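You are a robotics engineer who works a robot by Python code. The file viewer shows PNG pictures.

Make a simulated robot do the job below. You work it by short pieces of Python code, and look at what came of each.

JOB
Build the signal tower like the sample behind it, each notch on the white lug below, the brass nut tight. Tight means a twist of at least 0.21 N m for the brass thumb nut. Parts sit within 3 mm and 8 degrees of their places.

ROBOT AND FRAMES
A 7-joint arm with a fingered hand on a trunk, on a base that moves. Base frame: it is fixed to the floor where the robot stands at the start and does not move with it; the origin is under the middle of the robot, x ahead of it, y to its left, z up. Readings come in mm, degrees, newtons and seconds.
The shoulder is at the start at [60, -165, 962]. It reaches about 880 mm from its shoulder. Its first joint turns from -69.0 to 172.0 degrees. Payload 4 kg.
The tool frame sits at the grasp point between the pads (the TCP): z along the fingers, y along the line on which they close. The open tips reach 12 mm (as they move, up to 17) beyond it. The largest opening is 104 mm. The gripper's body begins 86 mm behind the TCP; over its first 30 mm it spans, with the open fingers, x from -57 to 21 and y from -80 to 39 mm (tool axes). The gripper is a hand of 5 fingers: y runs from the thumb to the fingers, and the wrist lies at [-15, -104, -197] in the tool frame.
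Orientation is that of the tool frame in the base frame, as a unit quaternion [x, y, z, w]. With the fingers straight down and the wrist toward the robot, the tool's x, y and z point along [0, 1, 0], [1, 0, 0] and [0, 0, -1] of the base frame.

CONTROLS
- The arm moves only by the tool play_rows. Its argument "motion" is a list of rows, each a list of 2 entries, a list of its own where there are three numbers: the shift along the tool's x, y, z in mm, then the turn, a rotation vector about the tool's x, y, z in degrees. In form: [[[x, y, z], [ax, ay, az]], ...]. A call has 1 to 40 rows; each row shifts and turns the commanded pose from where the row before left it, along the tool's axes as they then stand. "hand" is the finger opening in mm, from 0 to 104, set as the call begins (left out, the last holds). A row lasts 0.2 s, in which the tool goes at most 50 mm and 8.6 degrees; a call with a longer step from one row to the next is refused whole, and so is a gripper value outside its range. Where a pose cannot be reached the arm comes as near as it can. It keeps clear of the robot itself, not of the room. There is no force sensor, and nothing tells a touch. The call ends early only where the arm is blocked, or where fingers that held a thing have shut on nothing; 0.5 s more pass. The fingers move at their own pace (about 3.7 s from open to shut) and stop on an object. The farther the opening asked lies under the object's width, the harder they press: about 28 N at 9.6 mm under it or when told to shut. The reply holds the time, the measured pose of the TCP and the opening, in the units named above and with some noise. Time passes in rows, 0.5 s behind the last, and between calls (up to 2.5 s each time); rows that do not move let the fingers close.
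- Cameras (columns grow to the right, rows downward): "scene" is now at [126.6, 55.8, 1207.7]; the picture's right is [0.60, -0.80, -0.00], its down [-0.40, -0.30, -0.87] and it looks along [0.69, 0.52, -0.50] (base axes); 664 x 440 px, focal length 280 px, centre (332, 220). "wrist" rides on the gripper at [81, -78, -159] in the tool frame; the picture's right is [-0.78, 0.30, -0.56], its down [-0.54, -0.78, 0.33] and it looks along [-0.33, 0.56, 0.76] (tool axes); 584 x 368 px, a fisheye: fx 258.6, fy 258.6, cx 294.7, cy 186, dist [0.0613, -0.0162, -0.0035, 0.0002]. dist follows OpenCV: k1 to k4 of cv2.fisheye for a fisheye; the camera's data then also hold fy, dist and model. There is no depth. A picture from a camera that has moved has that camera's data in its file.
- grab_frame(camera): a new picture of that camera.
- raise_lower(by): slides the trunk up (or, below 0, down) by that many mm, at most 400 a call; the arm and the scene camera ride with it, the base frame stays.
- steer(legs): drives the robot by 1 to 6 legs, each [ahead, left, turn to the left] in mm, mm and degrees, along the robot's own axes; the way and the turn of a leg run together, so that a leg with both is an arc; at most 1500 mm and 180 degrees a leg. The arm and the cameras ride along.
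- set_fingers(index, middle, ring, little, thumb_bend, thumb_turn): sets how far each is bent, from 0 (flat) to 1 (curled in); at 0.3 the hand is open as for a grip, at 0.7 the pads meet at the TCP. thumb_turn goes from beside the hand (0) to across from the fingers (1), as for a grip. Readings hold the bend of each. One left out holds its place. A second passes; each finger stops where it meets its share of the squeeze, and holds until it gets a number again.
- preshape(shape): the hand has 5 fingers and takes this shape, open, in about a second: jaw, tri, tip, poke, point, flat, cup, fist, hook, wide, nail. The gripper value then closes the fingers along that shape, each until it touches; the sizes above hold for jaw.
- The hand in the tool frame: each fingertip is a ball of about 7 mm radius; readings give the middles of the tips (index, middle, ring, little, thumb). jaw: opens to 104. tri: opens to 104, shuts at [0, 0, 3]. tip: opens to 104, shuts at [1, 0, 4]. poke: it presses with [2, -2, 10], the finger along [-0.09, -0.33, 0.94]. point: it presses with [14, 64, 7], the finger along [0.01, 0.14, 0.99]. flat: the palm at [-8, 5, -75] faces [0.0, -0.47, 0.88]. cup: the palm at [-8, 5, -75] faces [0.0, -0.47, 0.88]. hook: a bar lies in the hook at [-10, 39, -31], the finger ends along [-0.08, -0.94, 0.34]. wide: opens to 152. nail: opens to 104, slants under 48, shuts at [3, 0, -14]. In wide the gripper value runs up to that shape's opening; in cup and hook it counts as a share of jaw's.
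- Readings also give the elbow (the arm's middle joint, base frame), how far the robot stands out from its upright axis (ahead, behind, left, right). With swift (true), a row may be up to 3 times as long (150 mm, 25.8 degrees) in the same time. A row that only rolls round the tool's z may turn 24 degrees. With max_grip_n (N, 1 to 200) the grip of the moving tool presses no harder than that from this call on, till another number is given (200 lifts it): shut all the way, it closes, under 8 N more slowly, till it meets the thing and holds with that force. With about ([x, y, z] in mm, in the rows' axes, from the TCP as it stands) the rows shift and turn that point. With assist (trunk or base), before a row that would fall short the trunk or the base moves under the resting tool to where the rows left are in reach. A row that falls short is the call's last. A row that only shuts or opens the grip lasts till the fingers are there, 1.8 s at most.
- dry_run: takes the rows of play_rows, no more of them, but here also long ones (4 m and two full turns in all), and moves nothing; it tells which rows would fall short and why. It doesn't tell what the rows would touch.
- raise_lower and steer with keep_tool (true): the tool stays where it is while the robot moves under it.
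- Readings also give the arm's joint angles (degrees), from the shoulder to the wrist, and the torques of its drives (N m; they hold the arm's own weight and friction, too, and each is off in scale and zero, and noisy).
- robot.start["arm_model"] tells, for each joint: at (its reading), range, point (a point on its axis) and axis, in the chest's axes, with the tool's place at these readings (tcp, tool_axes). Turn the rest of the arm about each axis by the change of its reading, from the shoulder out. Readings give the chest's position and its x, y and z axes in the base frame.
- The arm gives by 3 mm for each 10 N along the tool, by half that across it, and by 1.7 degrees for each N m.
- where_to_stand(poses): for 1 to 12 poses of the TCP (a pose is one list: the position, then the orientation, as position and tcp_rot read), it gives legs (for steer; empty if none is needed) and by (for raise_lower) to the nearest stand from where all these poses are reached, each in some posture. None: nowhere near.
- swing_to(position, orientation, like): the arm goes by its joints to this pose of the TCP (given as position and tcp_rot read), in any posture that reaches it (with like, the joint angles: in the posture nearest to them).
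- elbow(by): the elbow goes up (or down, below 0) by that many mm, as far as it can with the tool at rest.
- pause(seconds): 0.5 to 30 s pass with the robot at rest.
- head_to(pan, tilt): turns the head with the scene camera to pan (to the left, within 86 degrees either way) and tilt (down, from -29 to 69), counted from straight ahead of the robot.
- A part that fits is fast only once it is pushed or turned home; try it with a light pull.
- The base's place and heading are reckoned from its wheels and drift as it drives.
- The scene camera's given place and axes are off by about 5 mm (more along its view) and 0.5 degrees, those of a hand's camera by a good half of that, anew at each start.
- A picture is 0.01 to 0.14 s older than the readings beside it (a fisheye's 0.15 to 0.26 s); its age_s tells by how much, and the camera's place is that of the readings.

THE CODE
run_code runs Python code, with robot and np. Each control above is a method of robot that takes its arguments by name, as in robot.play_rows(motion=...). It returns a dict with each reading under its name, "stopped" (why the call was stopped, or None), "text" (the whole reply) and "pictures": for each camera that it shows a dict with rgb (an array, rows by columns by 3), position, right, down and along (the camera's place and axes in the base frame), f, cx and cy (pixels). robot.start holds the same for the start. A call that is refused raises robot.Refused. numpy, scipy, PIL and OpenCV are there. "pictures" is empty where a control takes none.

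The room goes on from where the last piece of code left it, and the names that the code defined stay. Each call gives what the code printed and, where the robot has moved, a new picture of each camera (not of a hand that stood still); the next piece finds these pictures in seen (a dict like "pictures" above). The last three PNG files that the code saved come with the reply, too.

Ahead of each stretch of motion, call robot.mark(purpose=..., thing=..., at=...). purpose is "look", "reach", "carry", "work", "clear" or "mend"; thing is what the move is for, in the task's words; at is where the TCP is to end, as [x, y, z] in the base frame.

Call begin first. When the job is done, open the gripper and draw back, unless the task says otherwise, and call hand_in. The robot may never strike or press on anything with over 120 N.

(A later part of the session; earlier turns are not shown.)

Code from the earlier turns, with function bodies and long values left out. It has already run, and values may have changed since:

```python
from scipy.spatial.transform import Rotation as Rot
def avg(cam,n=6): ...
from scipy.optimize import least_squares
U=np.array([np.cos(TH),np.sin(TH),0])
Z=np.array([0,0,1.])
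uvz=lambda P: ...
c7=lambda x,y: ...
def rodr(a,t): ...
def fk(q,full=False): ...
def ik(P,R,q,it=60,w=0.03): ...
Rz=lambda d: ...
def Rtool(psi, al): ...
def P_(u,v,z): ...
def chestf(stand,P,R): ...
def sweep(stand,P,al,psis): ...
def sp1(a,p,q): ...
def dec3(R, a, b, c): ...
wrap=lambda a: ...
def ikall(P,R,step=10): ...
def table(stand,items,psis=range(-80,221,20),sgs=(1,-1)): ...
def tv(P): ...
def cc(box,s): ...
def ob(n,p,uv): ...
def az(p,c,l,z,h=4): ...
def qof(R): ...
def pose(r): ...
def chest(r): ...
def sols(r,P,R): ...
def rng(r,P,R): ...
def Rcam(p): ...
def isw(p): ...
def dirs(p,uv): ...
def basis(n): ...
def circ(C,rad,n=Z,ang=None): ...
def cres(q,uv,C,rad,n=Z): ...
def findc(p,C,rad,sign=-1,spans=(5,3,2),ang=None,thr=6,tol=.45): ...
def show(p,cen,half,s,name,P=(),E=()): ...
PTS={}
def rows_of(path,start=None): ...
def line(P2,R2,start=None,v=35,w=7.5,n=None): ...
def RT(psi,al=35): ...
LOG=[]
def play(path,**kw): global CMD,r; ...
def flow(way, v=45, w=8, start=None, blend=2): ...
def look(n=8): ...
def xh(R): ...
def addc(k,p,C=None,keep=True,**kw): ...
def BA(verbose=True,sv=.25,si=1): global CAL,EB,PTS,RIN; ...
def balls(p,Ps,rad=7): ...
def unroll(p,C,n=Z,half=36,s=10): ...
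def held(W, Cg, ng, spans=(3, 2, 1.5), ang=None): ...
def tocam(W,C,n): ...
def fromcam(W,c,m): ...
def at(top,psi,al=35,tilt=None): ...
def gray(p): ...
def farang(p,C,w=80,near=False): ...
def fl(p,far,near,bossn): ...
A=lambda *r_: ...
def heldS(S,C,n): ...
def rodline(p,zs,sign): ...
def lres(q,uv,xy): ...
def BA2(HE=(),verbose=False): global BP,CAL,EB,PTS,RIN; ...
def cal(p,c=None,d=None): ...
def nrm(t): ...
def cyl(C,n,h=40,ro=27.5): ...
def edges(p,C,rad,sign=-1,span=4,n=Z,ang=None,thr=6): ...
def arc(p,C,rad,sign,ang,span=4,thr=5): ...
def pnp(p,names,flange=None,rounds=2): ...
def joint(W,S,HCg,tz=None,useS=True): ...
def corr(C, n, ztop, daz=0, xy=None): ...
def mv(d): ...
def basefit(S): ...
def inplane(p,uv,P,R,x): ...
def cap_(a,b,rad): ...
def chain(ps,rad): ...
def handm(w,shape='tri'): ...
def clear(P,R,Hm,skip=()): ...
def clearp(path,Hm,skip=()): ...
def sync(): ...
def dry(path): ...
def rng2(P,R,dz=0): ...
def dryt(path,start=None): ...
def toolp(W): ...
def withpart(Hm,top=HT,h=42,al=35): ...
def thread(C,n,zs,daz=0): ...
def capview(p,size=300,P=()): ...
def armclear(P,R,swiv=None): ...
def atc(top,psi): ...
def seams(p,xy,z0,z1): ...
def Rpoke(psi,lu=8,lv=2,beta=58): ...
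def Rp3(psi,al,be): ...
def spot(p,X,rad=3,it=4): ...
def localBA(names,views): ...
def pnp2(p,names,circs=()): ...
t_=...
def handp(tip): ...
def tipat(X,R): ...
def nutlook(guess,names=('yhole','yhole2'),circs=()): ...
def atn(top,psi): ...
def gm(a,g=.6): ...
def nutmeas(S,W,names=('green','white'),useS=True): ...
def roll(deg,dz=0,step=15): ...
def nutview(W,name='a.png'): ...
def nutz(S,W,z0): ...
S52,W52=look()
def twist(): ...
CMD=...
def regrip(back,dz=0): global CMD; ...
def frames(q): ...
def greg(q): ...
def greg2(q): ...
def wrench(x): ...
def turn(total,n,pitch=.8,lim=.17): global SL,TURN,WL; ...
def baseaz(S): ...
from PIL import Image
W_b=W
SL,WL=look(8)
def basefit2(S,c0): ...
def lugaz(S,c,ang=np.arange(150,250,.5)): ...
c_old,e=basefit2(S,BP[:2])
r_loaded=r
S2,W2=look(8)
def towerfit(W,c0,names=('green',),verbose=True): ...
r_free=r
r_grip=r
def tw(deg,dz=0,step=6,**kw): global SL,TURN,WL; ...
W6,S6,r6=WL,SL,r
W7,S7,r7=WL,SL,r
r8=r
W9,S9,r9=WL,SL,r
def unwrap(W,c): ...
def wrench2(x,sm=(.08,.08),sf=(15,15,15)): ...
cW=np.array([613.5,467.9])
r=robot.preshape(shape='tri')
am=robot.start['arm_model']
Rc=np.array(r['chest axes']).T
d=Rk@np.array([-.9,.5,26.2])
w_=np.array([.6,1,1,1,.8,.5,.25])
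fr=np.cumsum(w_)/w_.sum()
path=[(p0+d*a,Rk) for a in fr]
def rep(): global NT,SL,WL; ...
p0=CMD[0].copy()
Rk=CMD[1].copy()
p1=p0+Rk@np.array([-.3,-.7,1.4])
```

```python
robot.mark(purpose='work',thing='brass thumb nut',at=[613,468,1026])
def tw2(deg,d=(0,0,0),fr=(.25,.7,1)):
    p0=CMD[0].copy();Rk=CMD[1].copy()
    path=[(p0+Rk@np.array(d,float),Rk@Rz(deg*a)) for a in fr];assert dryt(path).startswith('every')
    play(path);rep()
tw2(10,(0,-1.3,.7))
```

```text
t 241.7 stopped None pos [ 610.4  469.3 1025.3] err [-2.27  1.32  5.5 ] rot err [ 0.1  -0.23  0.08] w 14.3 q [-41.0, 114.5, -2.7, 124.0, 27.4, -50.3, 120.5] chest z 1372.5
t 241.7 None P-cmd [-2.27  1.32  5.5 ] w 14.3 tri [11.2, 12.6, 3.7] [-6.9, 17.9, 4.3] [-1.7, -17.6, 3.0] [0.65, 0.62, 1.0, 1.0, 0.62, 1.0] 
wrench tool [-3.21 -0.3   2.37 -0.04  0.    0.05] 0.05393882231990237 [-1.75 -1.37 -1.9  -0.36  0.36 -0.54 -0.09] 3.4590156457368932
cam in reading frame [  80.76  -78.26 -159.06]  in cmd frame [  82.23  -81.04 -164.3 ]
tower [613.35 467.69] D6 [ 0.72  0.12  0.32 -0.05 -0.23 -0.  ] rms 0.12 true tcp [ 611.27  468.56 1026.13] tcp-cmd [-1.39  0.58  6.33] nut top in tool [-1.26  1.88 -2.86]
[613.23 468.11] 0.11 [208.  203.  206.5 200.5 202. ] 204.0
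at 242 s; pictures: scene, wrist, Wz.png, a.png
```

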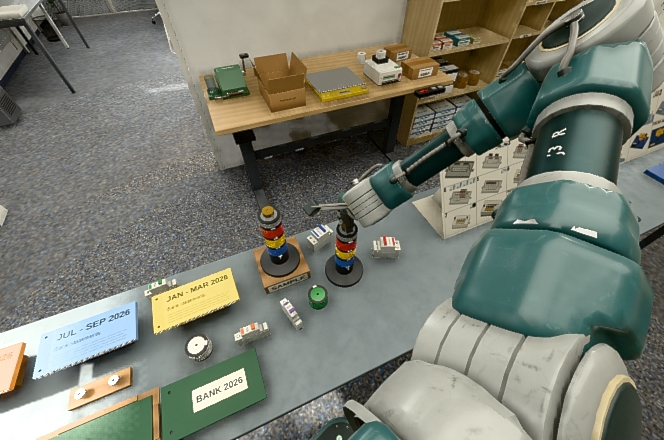

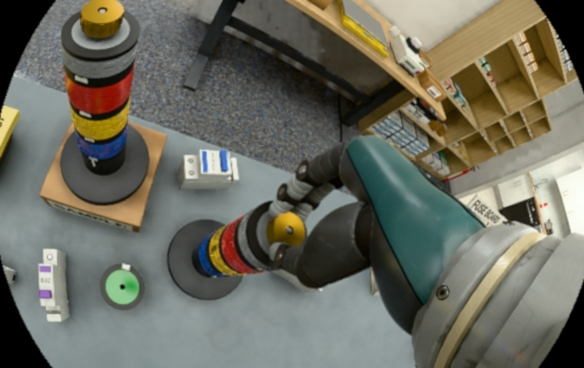

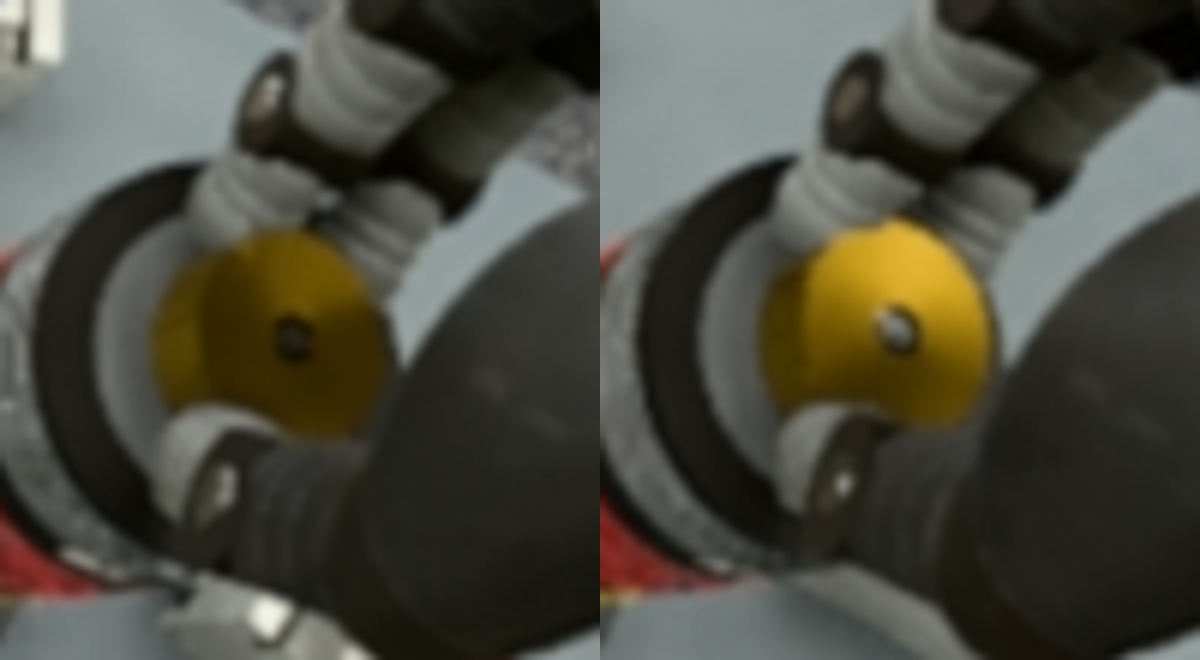

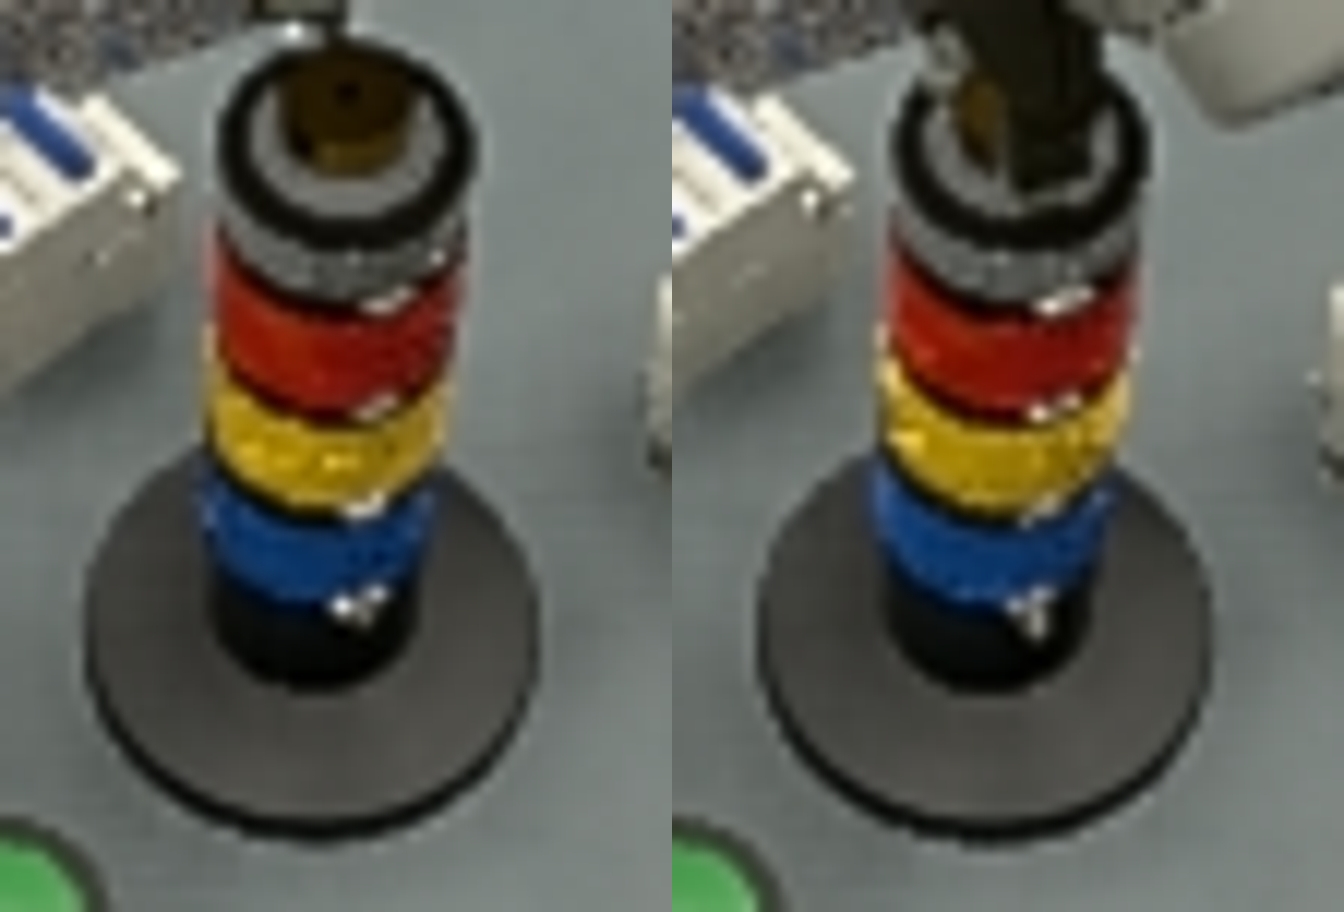

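```python
r10=r
tw2(15,(1.0,0,0),fr=(.15,.45,.75,.93,1))
```

```text
t 243.2 stopped None pos [ 611.4  470.8 1026.1] err [-1.07  1.84  6.3 ] rot err [-0.01 -0.32  0.72] w 13.7 q [-48.9, 116.6, 7.0, 123.6, 35.9, -60.6, 129.5] chest z 1372.8
t 243.2 None P-cmd [-1.07  1.84  6.3 ] w 13.7 tri [9.7, 13.9, 3.9] [-10.5, 17.1, 3.7] [-6.8, -16.4, 2.3] [0.65, 0.63, 1.0, 1.0, 0.63, 1.0] 
wrench tool [-4.96 -1.4   0.62 -0.03  0.01  0.34] 0.054785317627238754 [-1.38 -1.71 -2.62  0.31  0.88 -0.79  0.1 ] 4.862892717999244
cam in reading frame [  80.62  -77.76 -156.93]  in cmd frame [  81.36  -80.84 -162.8 ]
tower [614.28 467.15] D6 [-0.45  0.87  1.12 -0.25 -0.15 -0.  ] rms 0.1 true tcp [ 611.35  470.31 1025.75] tcp-cmd [-1.13  1.35  5.95] nut top in tool [-3.01  3.12 -3.21]
[613.97 467.44] 0.13 [205.  202.5 201.  198.5 201. ] 201.6
at 243 s; pictures: scene, wrist, Wz.png, a.png
```

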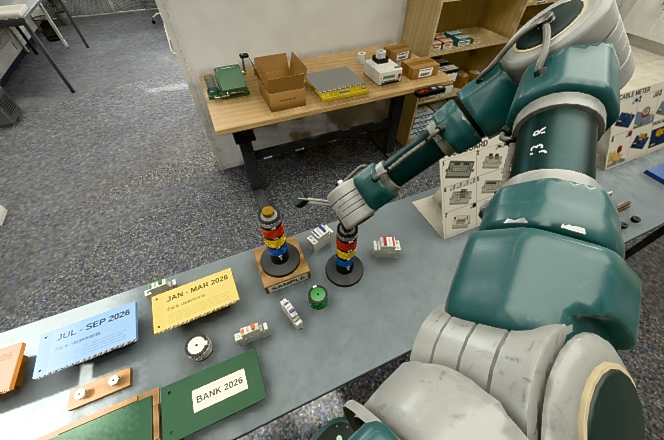

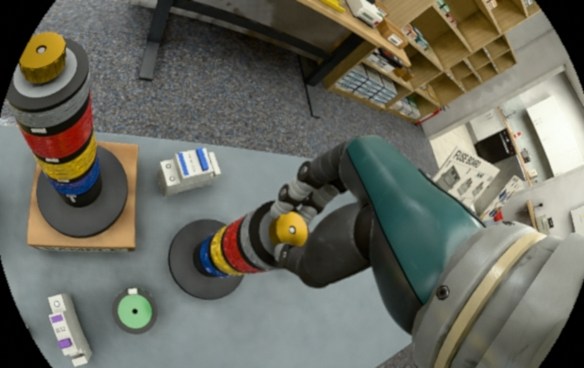

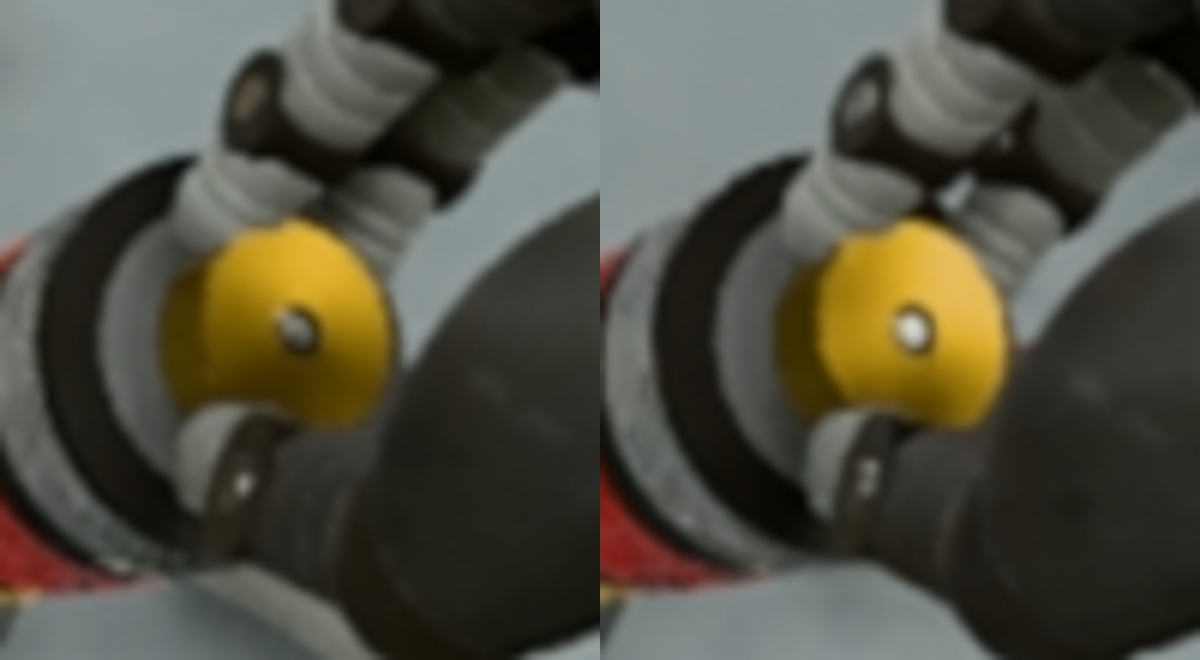

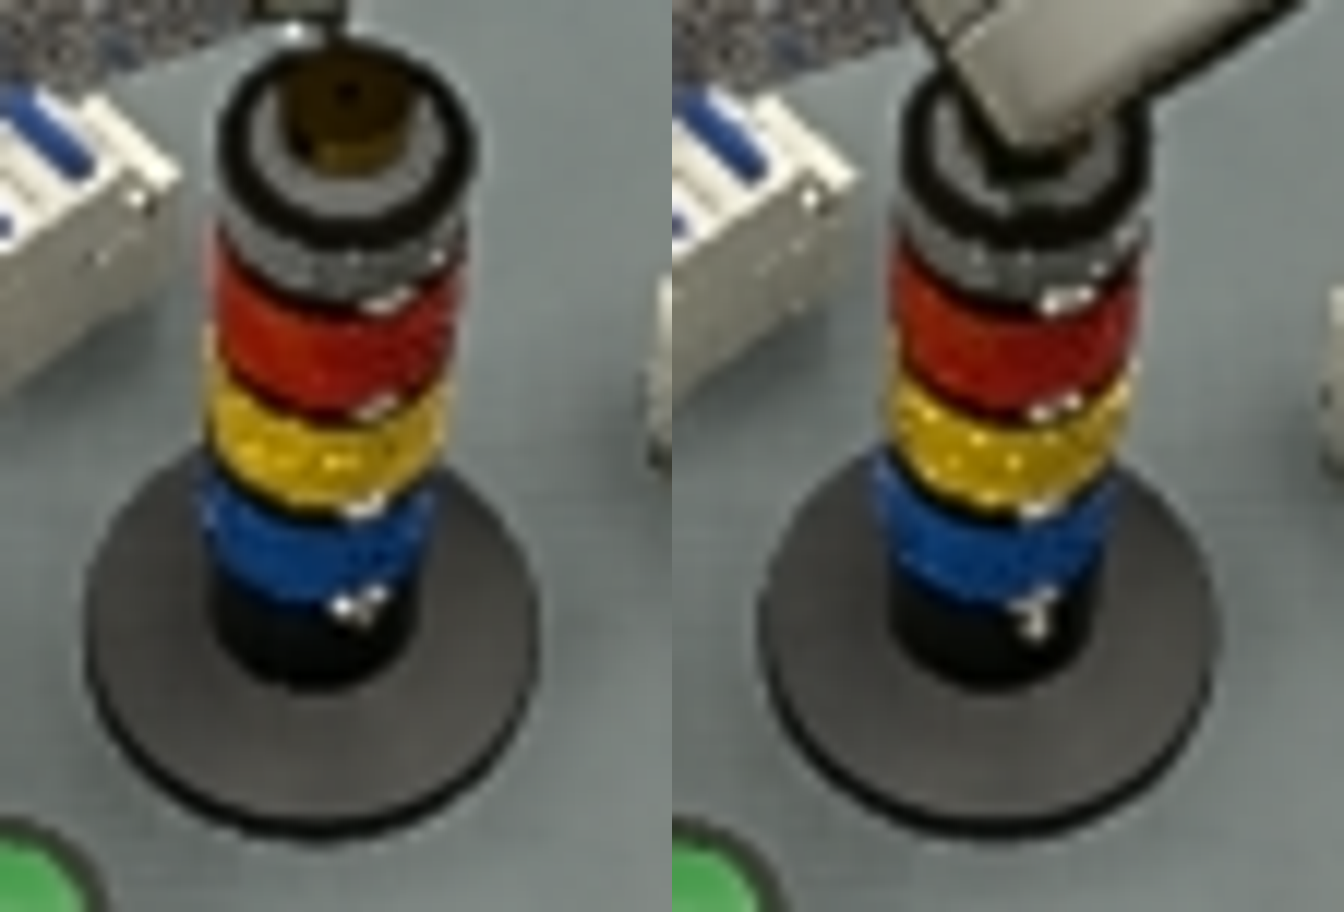

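```python
r11=r
r=robot.pause(seconds=0.5);P,R=pose(r);print('rot err',np.degrees(Rot.from_matrix(R@CMD[1].T).as_rotvec()));rep()
```

```text
rot err [-0.09 -0.24  0.64]
t 243.7 None P-cmd [0.53 0.34 5.7 ] w 14.3 tri [7.1, 13.4, 4.0] [-10.5, 17.1, 3.7] [-4.3, -15.9, 2.5] [0.64, 0.63, 1.0, 1.0, 0.63, 1.0] 
wrench tool [-3.4  -3.75 -0.27  0.02 -0.01  0.37] 0.05478426253753803 [-2.03 -0.92 -1.63  1.16  1.12 -0.27  0.12] 2.1152381906442437
cam in reading frame [  80.63  -78.9  -158.74]  in cmd frame [  80.32  -79.97 -164.  ]
tower [614.7  467.07] D6 [ 0.2   1.2   0.28 -0.03 -0.19 -0.  ] rms 0.09 true tcp [ 612.75  470.03 1025.81] tcp-cmd [0.27 1.07 6.01] nut top in tool [-2.85  2.15 -3.17]
[614.86 465.9 ] 0.11 [203.5 199.5 199.5 207.5 197. ] 201.4
at 244 s; pictures: scene, wrist, Wz.png, a.png
```

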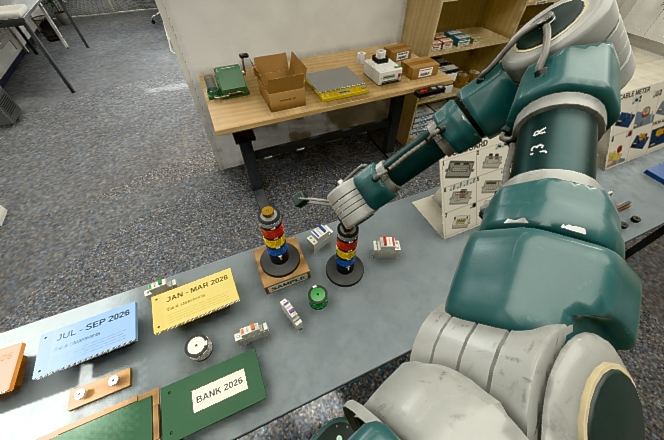

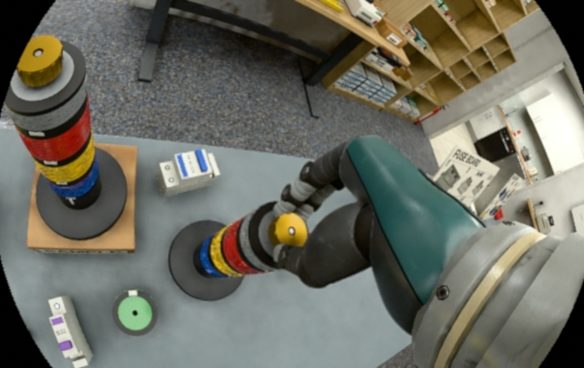

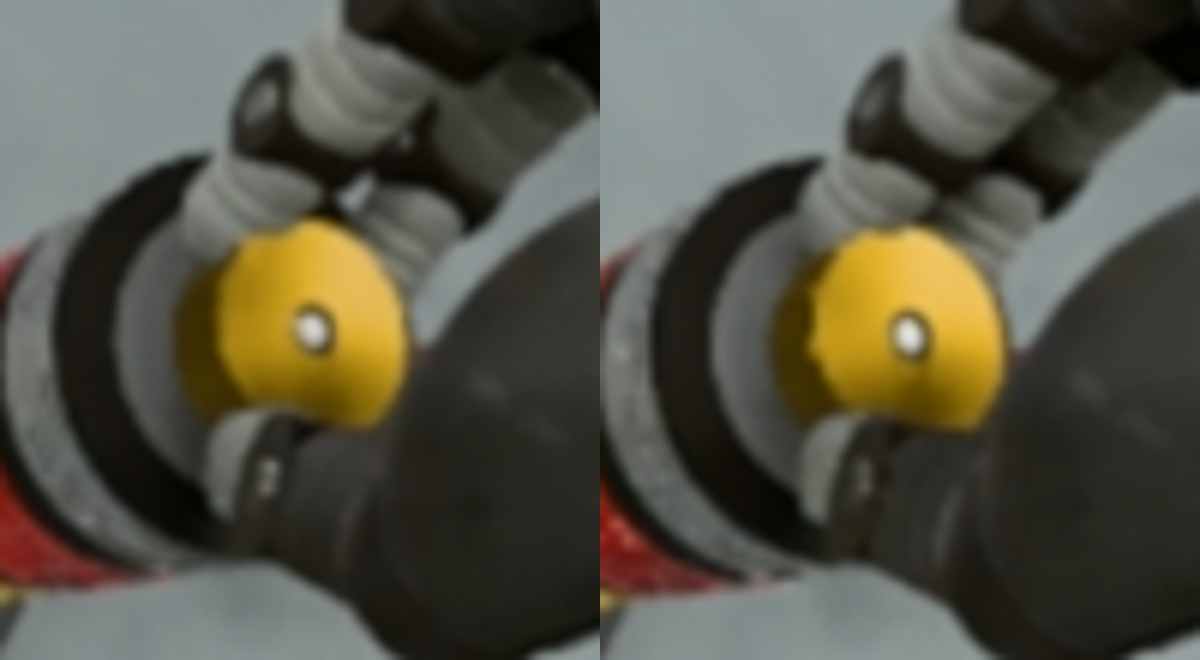

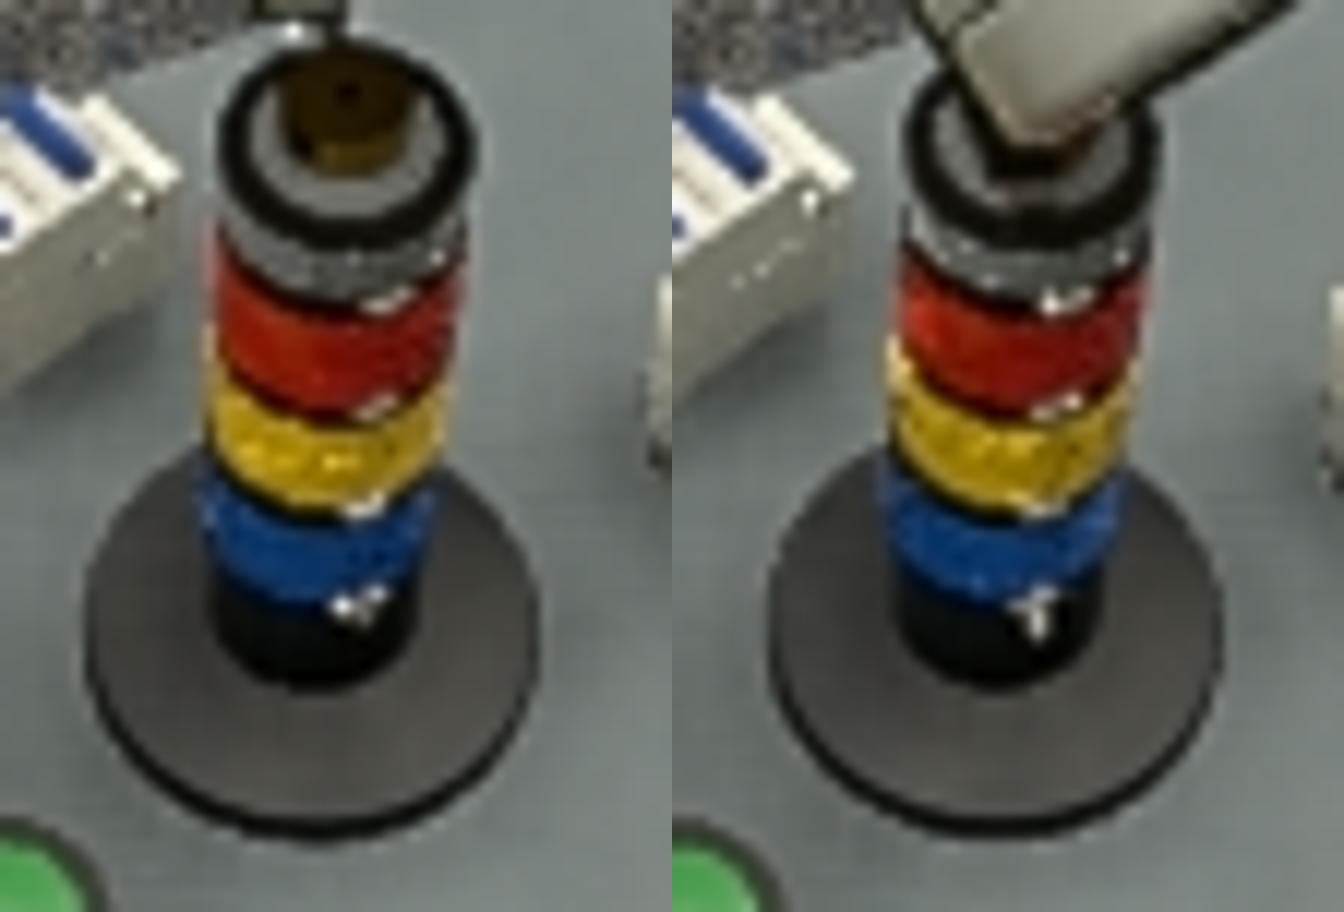

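```python
p0=CMD[0].copy();Rk=CMD[1].copy()
fz=np.array([.08,.26,.48,.68,.84,.95,1,1]);fx=np.array([0,0,.06,.22,.46,.72,.92,1])
path=[(p0+Z*110*a-U*100*b,Rk) for a,b in zip(fz,fx)]
t_=dryt(path);print(t_);assert t_.startswith('every')
robot.mark(purpose='clear',thing='brass thumb nut',at=[round(float(v)) for v in path[-1][0]+Z*5])
play([tuple(CMD)],hand=55);print(r['fingertips'])
assert r['width']>48
play(path,hand=80)
SF,WF=look(10);SF['D6']=S52['D6']
cs,e=basefit2(SF,cW);l=lugaz(SF,cs);print(cs,cs-c_old,np.array(l),np.mean(l))
Image.fromarray(SF['rgb']).crop((240,180,400,310)).resize((1120,910),Image.BICUBIC).save('Sz.png')
show(WF,np.r_[cs,930],(75,60),8,'Wz.png')
```

```text
would fall short: row 7, 8 (row 7: joint 4 at its end (1 is at the shoulder); short by 13.0 mm and 0.0 degrees; the last pose is i
Traceback (most recent call last):
  File "code132", line 4, in <module>
    t_=dryt(path);print(t_);assert t_.startswith('every')
                                   ~~~~~~~~~~~~~^^^^^^^^^
AssertionError
at 244 s; pictures: scene, wrist
```

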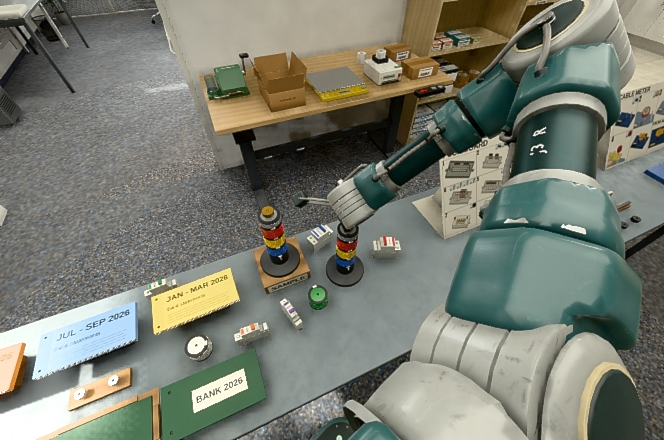

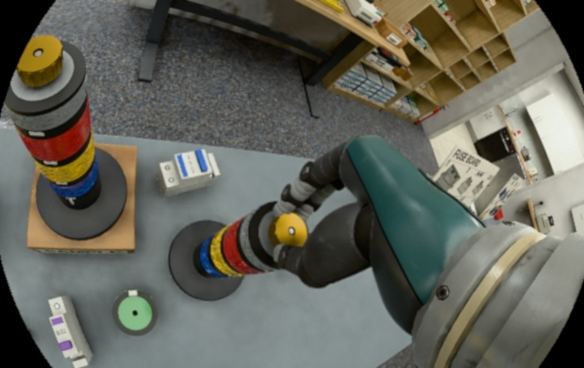

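```python
ok=None
for up,back in ((125,55),(125,40),(120,25),(110,10),(100,0)):
    path=[(p0+Z*up*a-U*back*b,Rk) for a,b in zip(fz,fx)]
    t_=dryt(path);print(up,back,t_)
    if t_.startswith('every'): ok=path;break
path=ok
robot.mark(purpose='clear',thing='brass thumb nut',at=[round(float(v)) for v in path[-1][0]+Z*5])
play([tuple(CMD)],hand=55);print(r['fingertips'],*wrench2(r,(.1,.04)))
assert r['width']>48
play(path,hand=80)
SF,WF=look(10);SF['D6']=S52['D6']
cs,e=basefit2(SF,cW);l=lugaz(SF,cs);print(cs,cs-c_old,np.array(l),np.mean(l))
Image.fromarray(SF['rgb']).crop((240,180,400,310)).resize((1120,910),Image.BICUBIC).save('Sz.png')
show(WF,np.r_[cs,930],(75,60),8,'Wz.png')
```

```text
125 55 every row is in reach
t 245.4 stopped None pos [ 611.5  468.  1024.2] err [-0.97 -0.96  4.4 ] rot err [-0.08 -0.08 -0.09] w 55.5 q [-49.3, 116.9, 7.2, 123.4, 36.6, -60.8, 129.8] chest z 1373.6
[[9.2, 35.1, 3.7], [-9.0, 35.4, 5.1], [-24.9, -6.9, -55.6], [-37.3, -7.5, -62.3], [-0.6, -36.4, 2.9]] [-0.07 -0.07  0.1  -0.01  0.   -0.01] 0.05479874611052585 [ 0.14 -0.67 -0.09  0.12 -0.02  0.   -0.  ] 2.1417935172252465
t 247.5 stopped None pos [ 563.6  441.7 1150.1] err [-0.4  -1.27  5.3 ] rot err [-0.09 -0.24 -0.09] w 77.9 q [-5.4, 122.2, -16.6, 140.5, 53.7, -63.6, 119.1] chest z 1371.5
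cam in reading frame [  81.36  -79.33 -158.94]  in cmd frame [  80.39  -80.2  -163.8 ]
[615.13 465.04] [2.6  8.69] [203.5 201.5 194.  202.5 200.5] 200.4
at 247 s; pictures: scene, wrist, Sz.png, Wz.png
```

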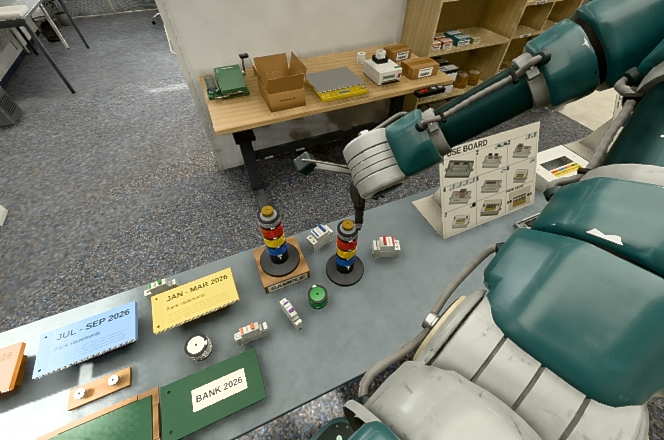

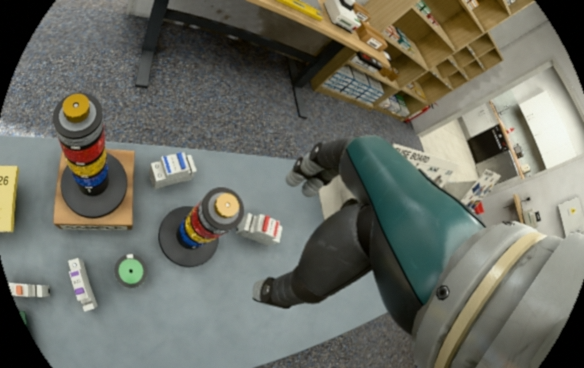

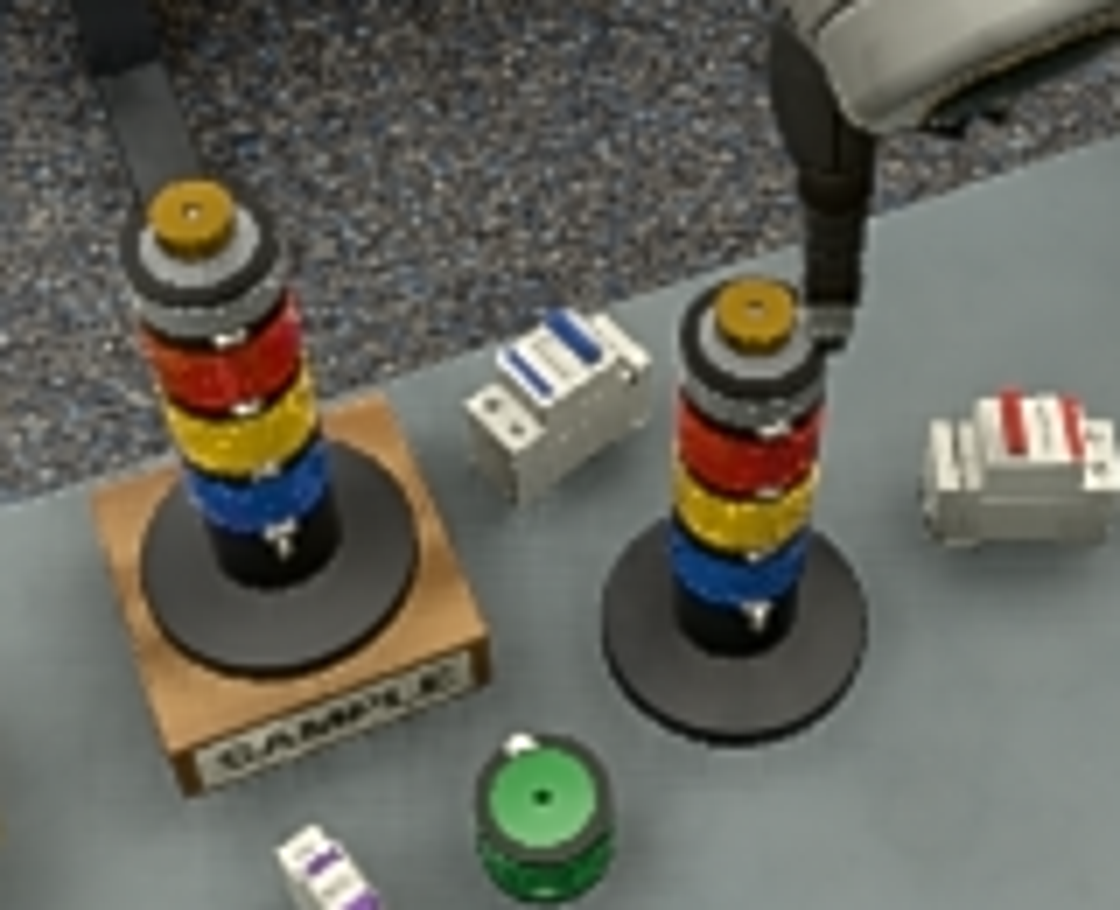

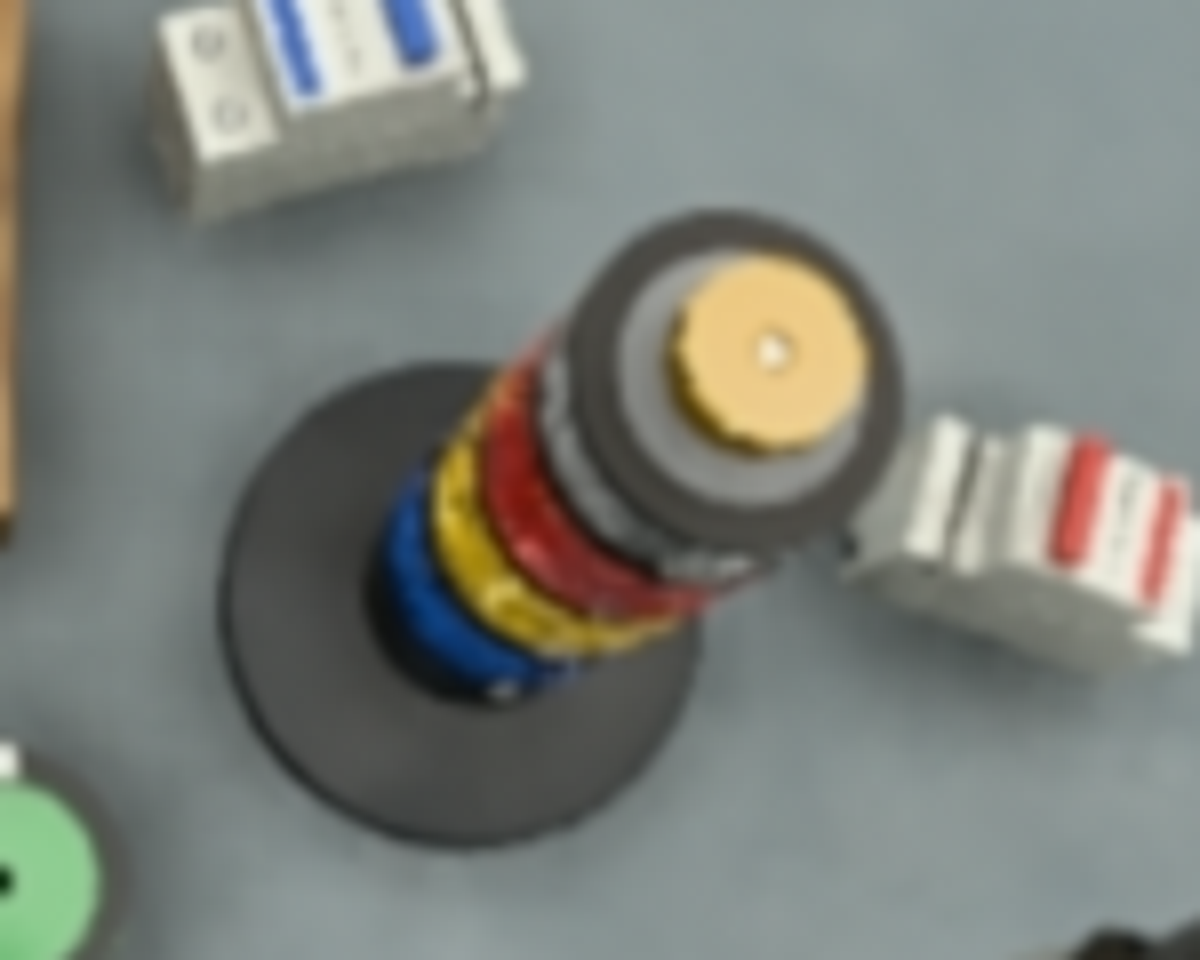

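```python
pnp(WF,['green','scap'])
def tri_circle(C,rad,views,gm_=None,half=95):
    C=np.array(C,float)
    for it in range(3):
        L=[]
        for p in views:
            pp=dict(p)
            if gm_: c=p['rgb'].astype(float);pp['g']=200*(c[...,0]-c[...,2])/(c[...,0]+c[...,2]+20)
            E=edges(pp,C,rad,-1,3,ang=farang(p,C,half,True));L.append((cal(p),E,EB[int(isw(p))]))
        s=least_squares(lambda x:np.concatenate([cres(q,E,x,rad)-b for q,E,b in L]),C,loss='cauchy',f_scale=.3);C=s.x
    return C
Cb=tri_circle(np.r_[cs,1012.6],RIN,(SF,WF));Cs_=tri_circle(PTS['scap'],RIN,(SF,WF))
print('built cap',Cb,'sample cap',Cs_,PTS['scap'])
ims=[]
for C in (Cs_,Cb):
    ims.append(show(SF,C-Z*70,(24,38),12,None,P=[circ(C+Z*16,14.3,Z,np.arange(0,360,15))]+[circ(C-Z*dz,27.6,Z,farang(SF,C,70,True)[::2]) for dz in (25.7,67.9,109.8,151.8)]))
Image.fromarray(np.hstack(ims)).save('a.png')
Image.fromarray(np.clip(np.abs(SF['rgb'].astype(int)-S52['rgb'])*3,0,255).astype(np.uint8)).resize((1328,880)).save('b.png')
```

```text
pnp True [ 0.57 -0.13  0.33  0.01 -0.14  0.04] rms px 0.09
built cap [ 615.73  465.06 1012.53] sample cap [ 603.57  662.89 1058.7 ] [ 603.56  662.93 1058.67]
at 247 s; pictures: a.png, b.png
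```

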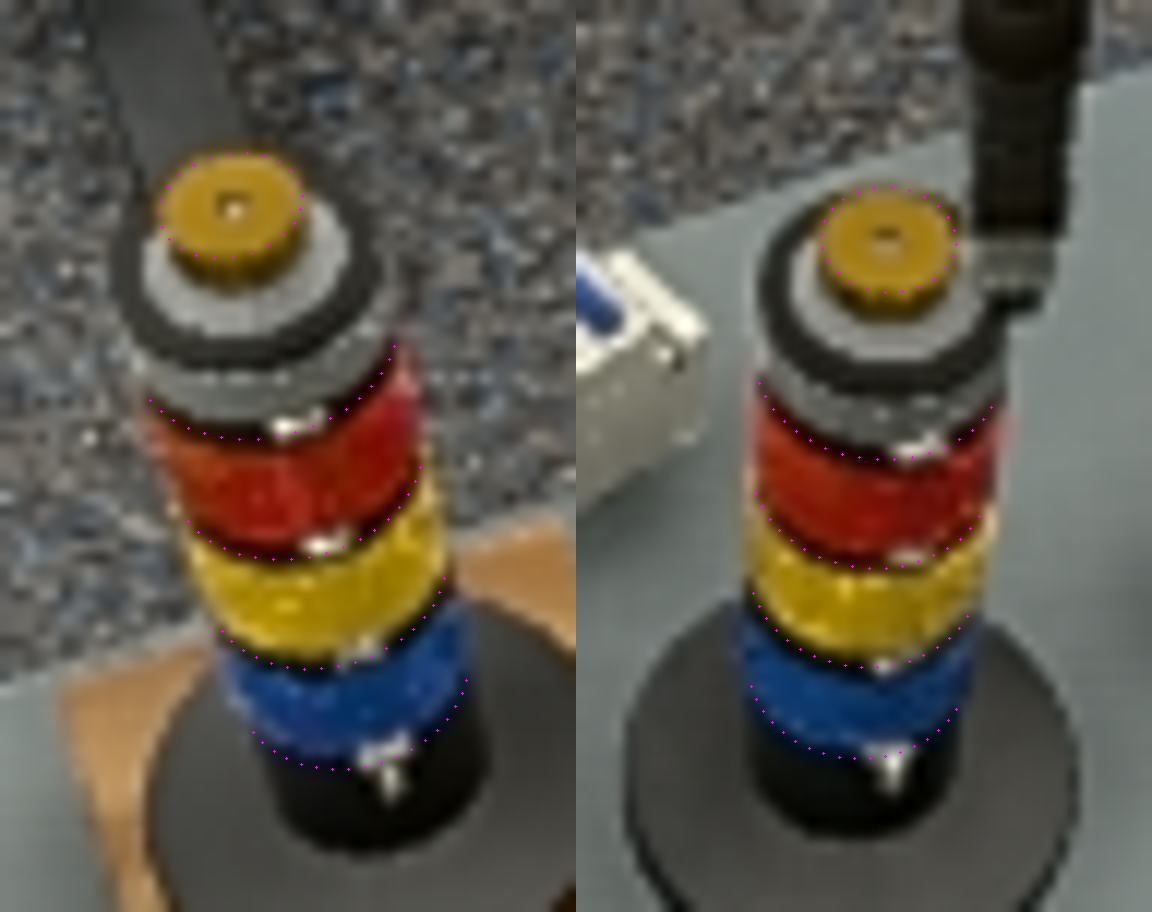

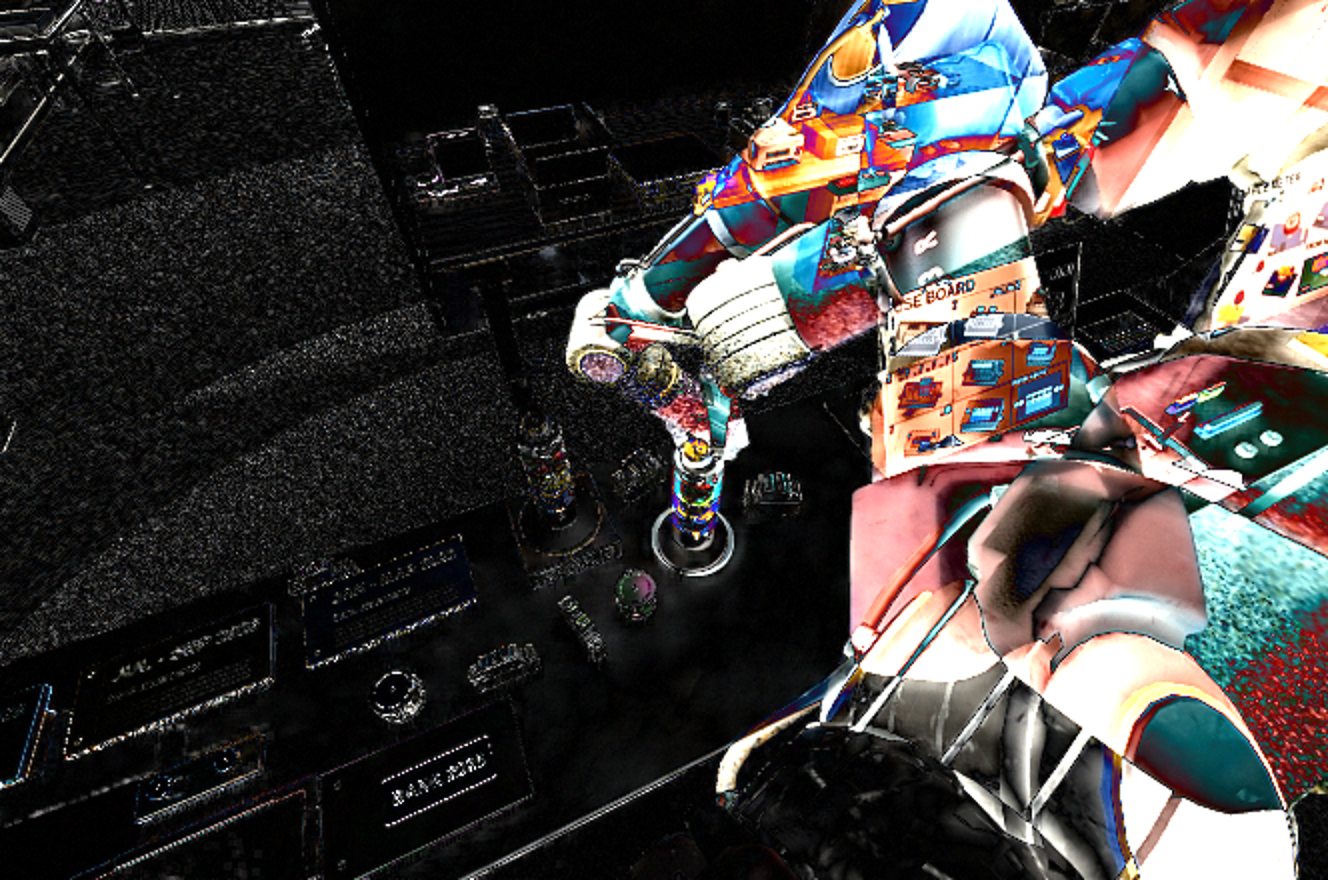

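Request:
hand_in()

```text
Handed in.
```

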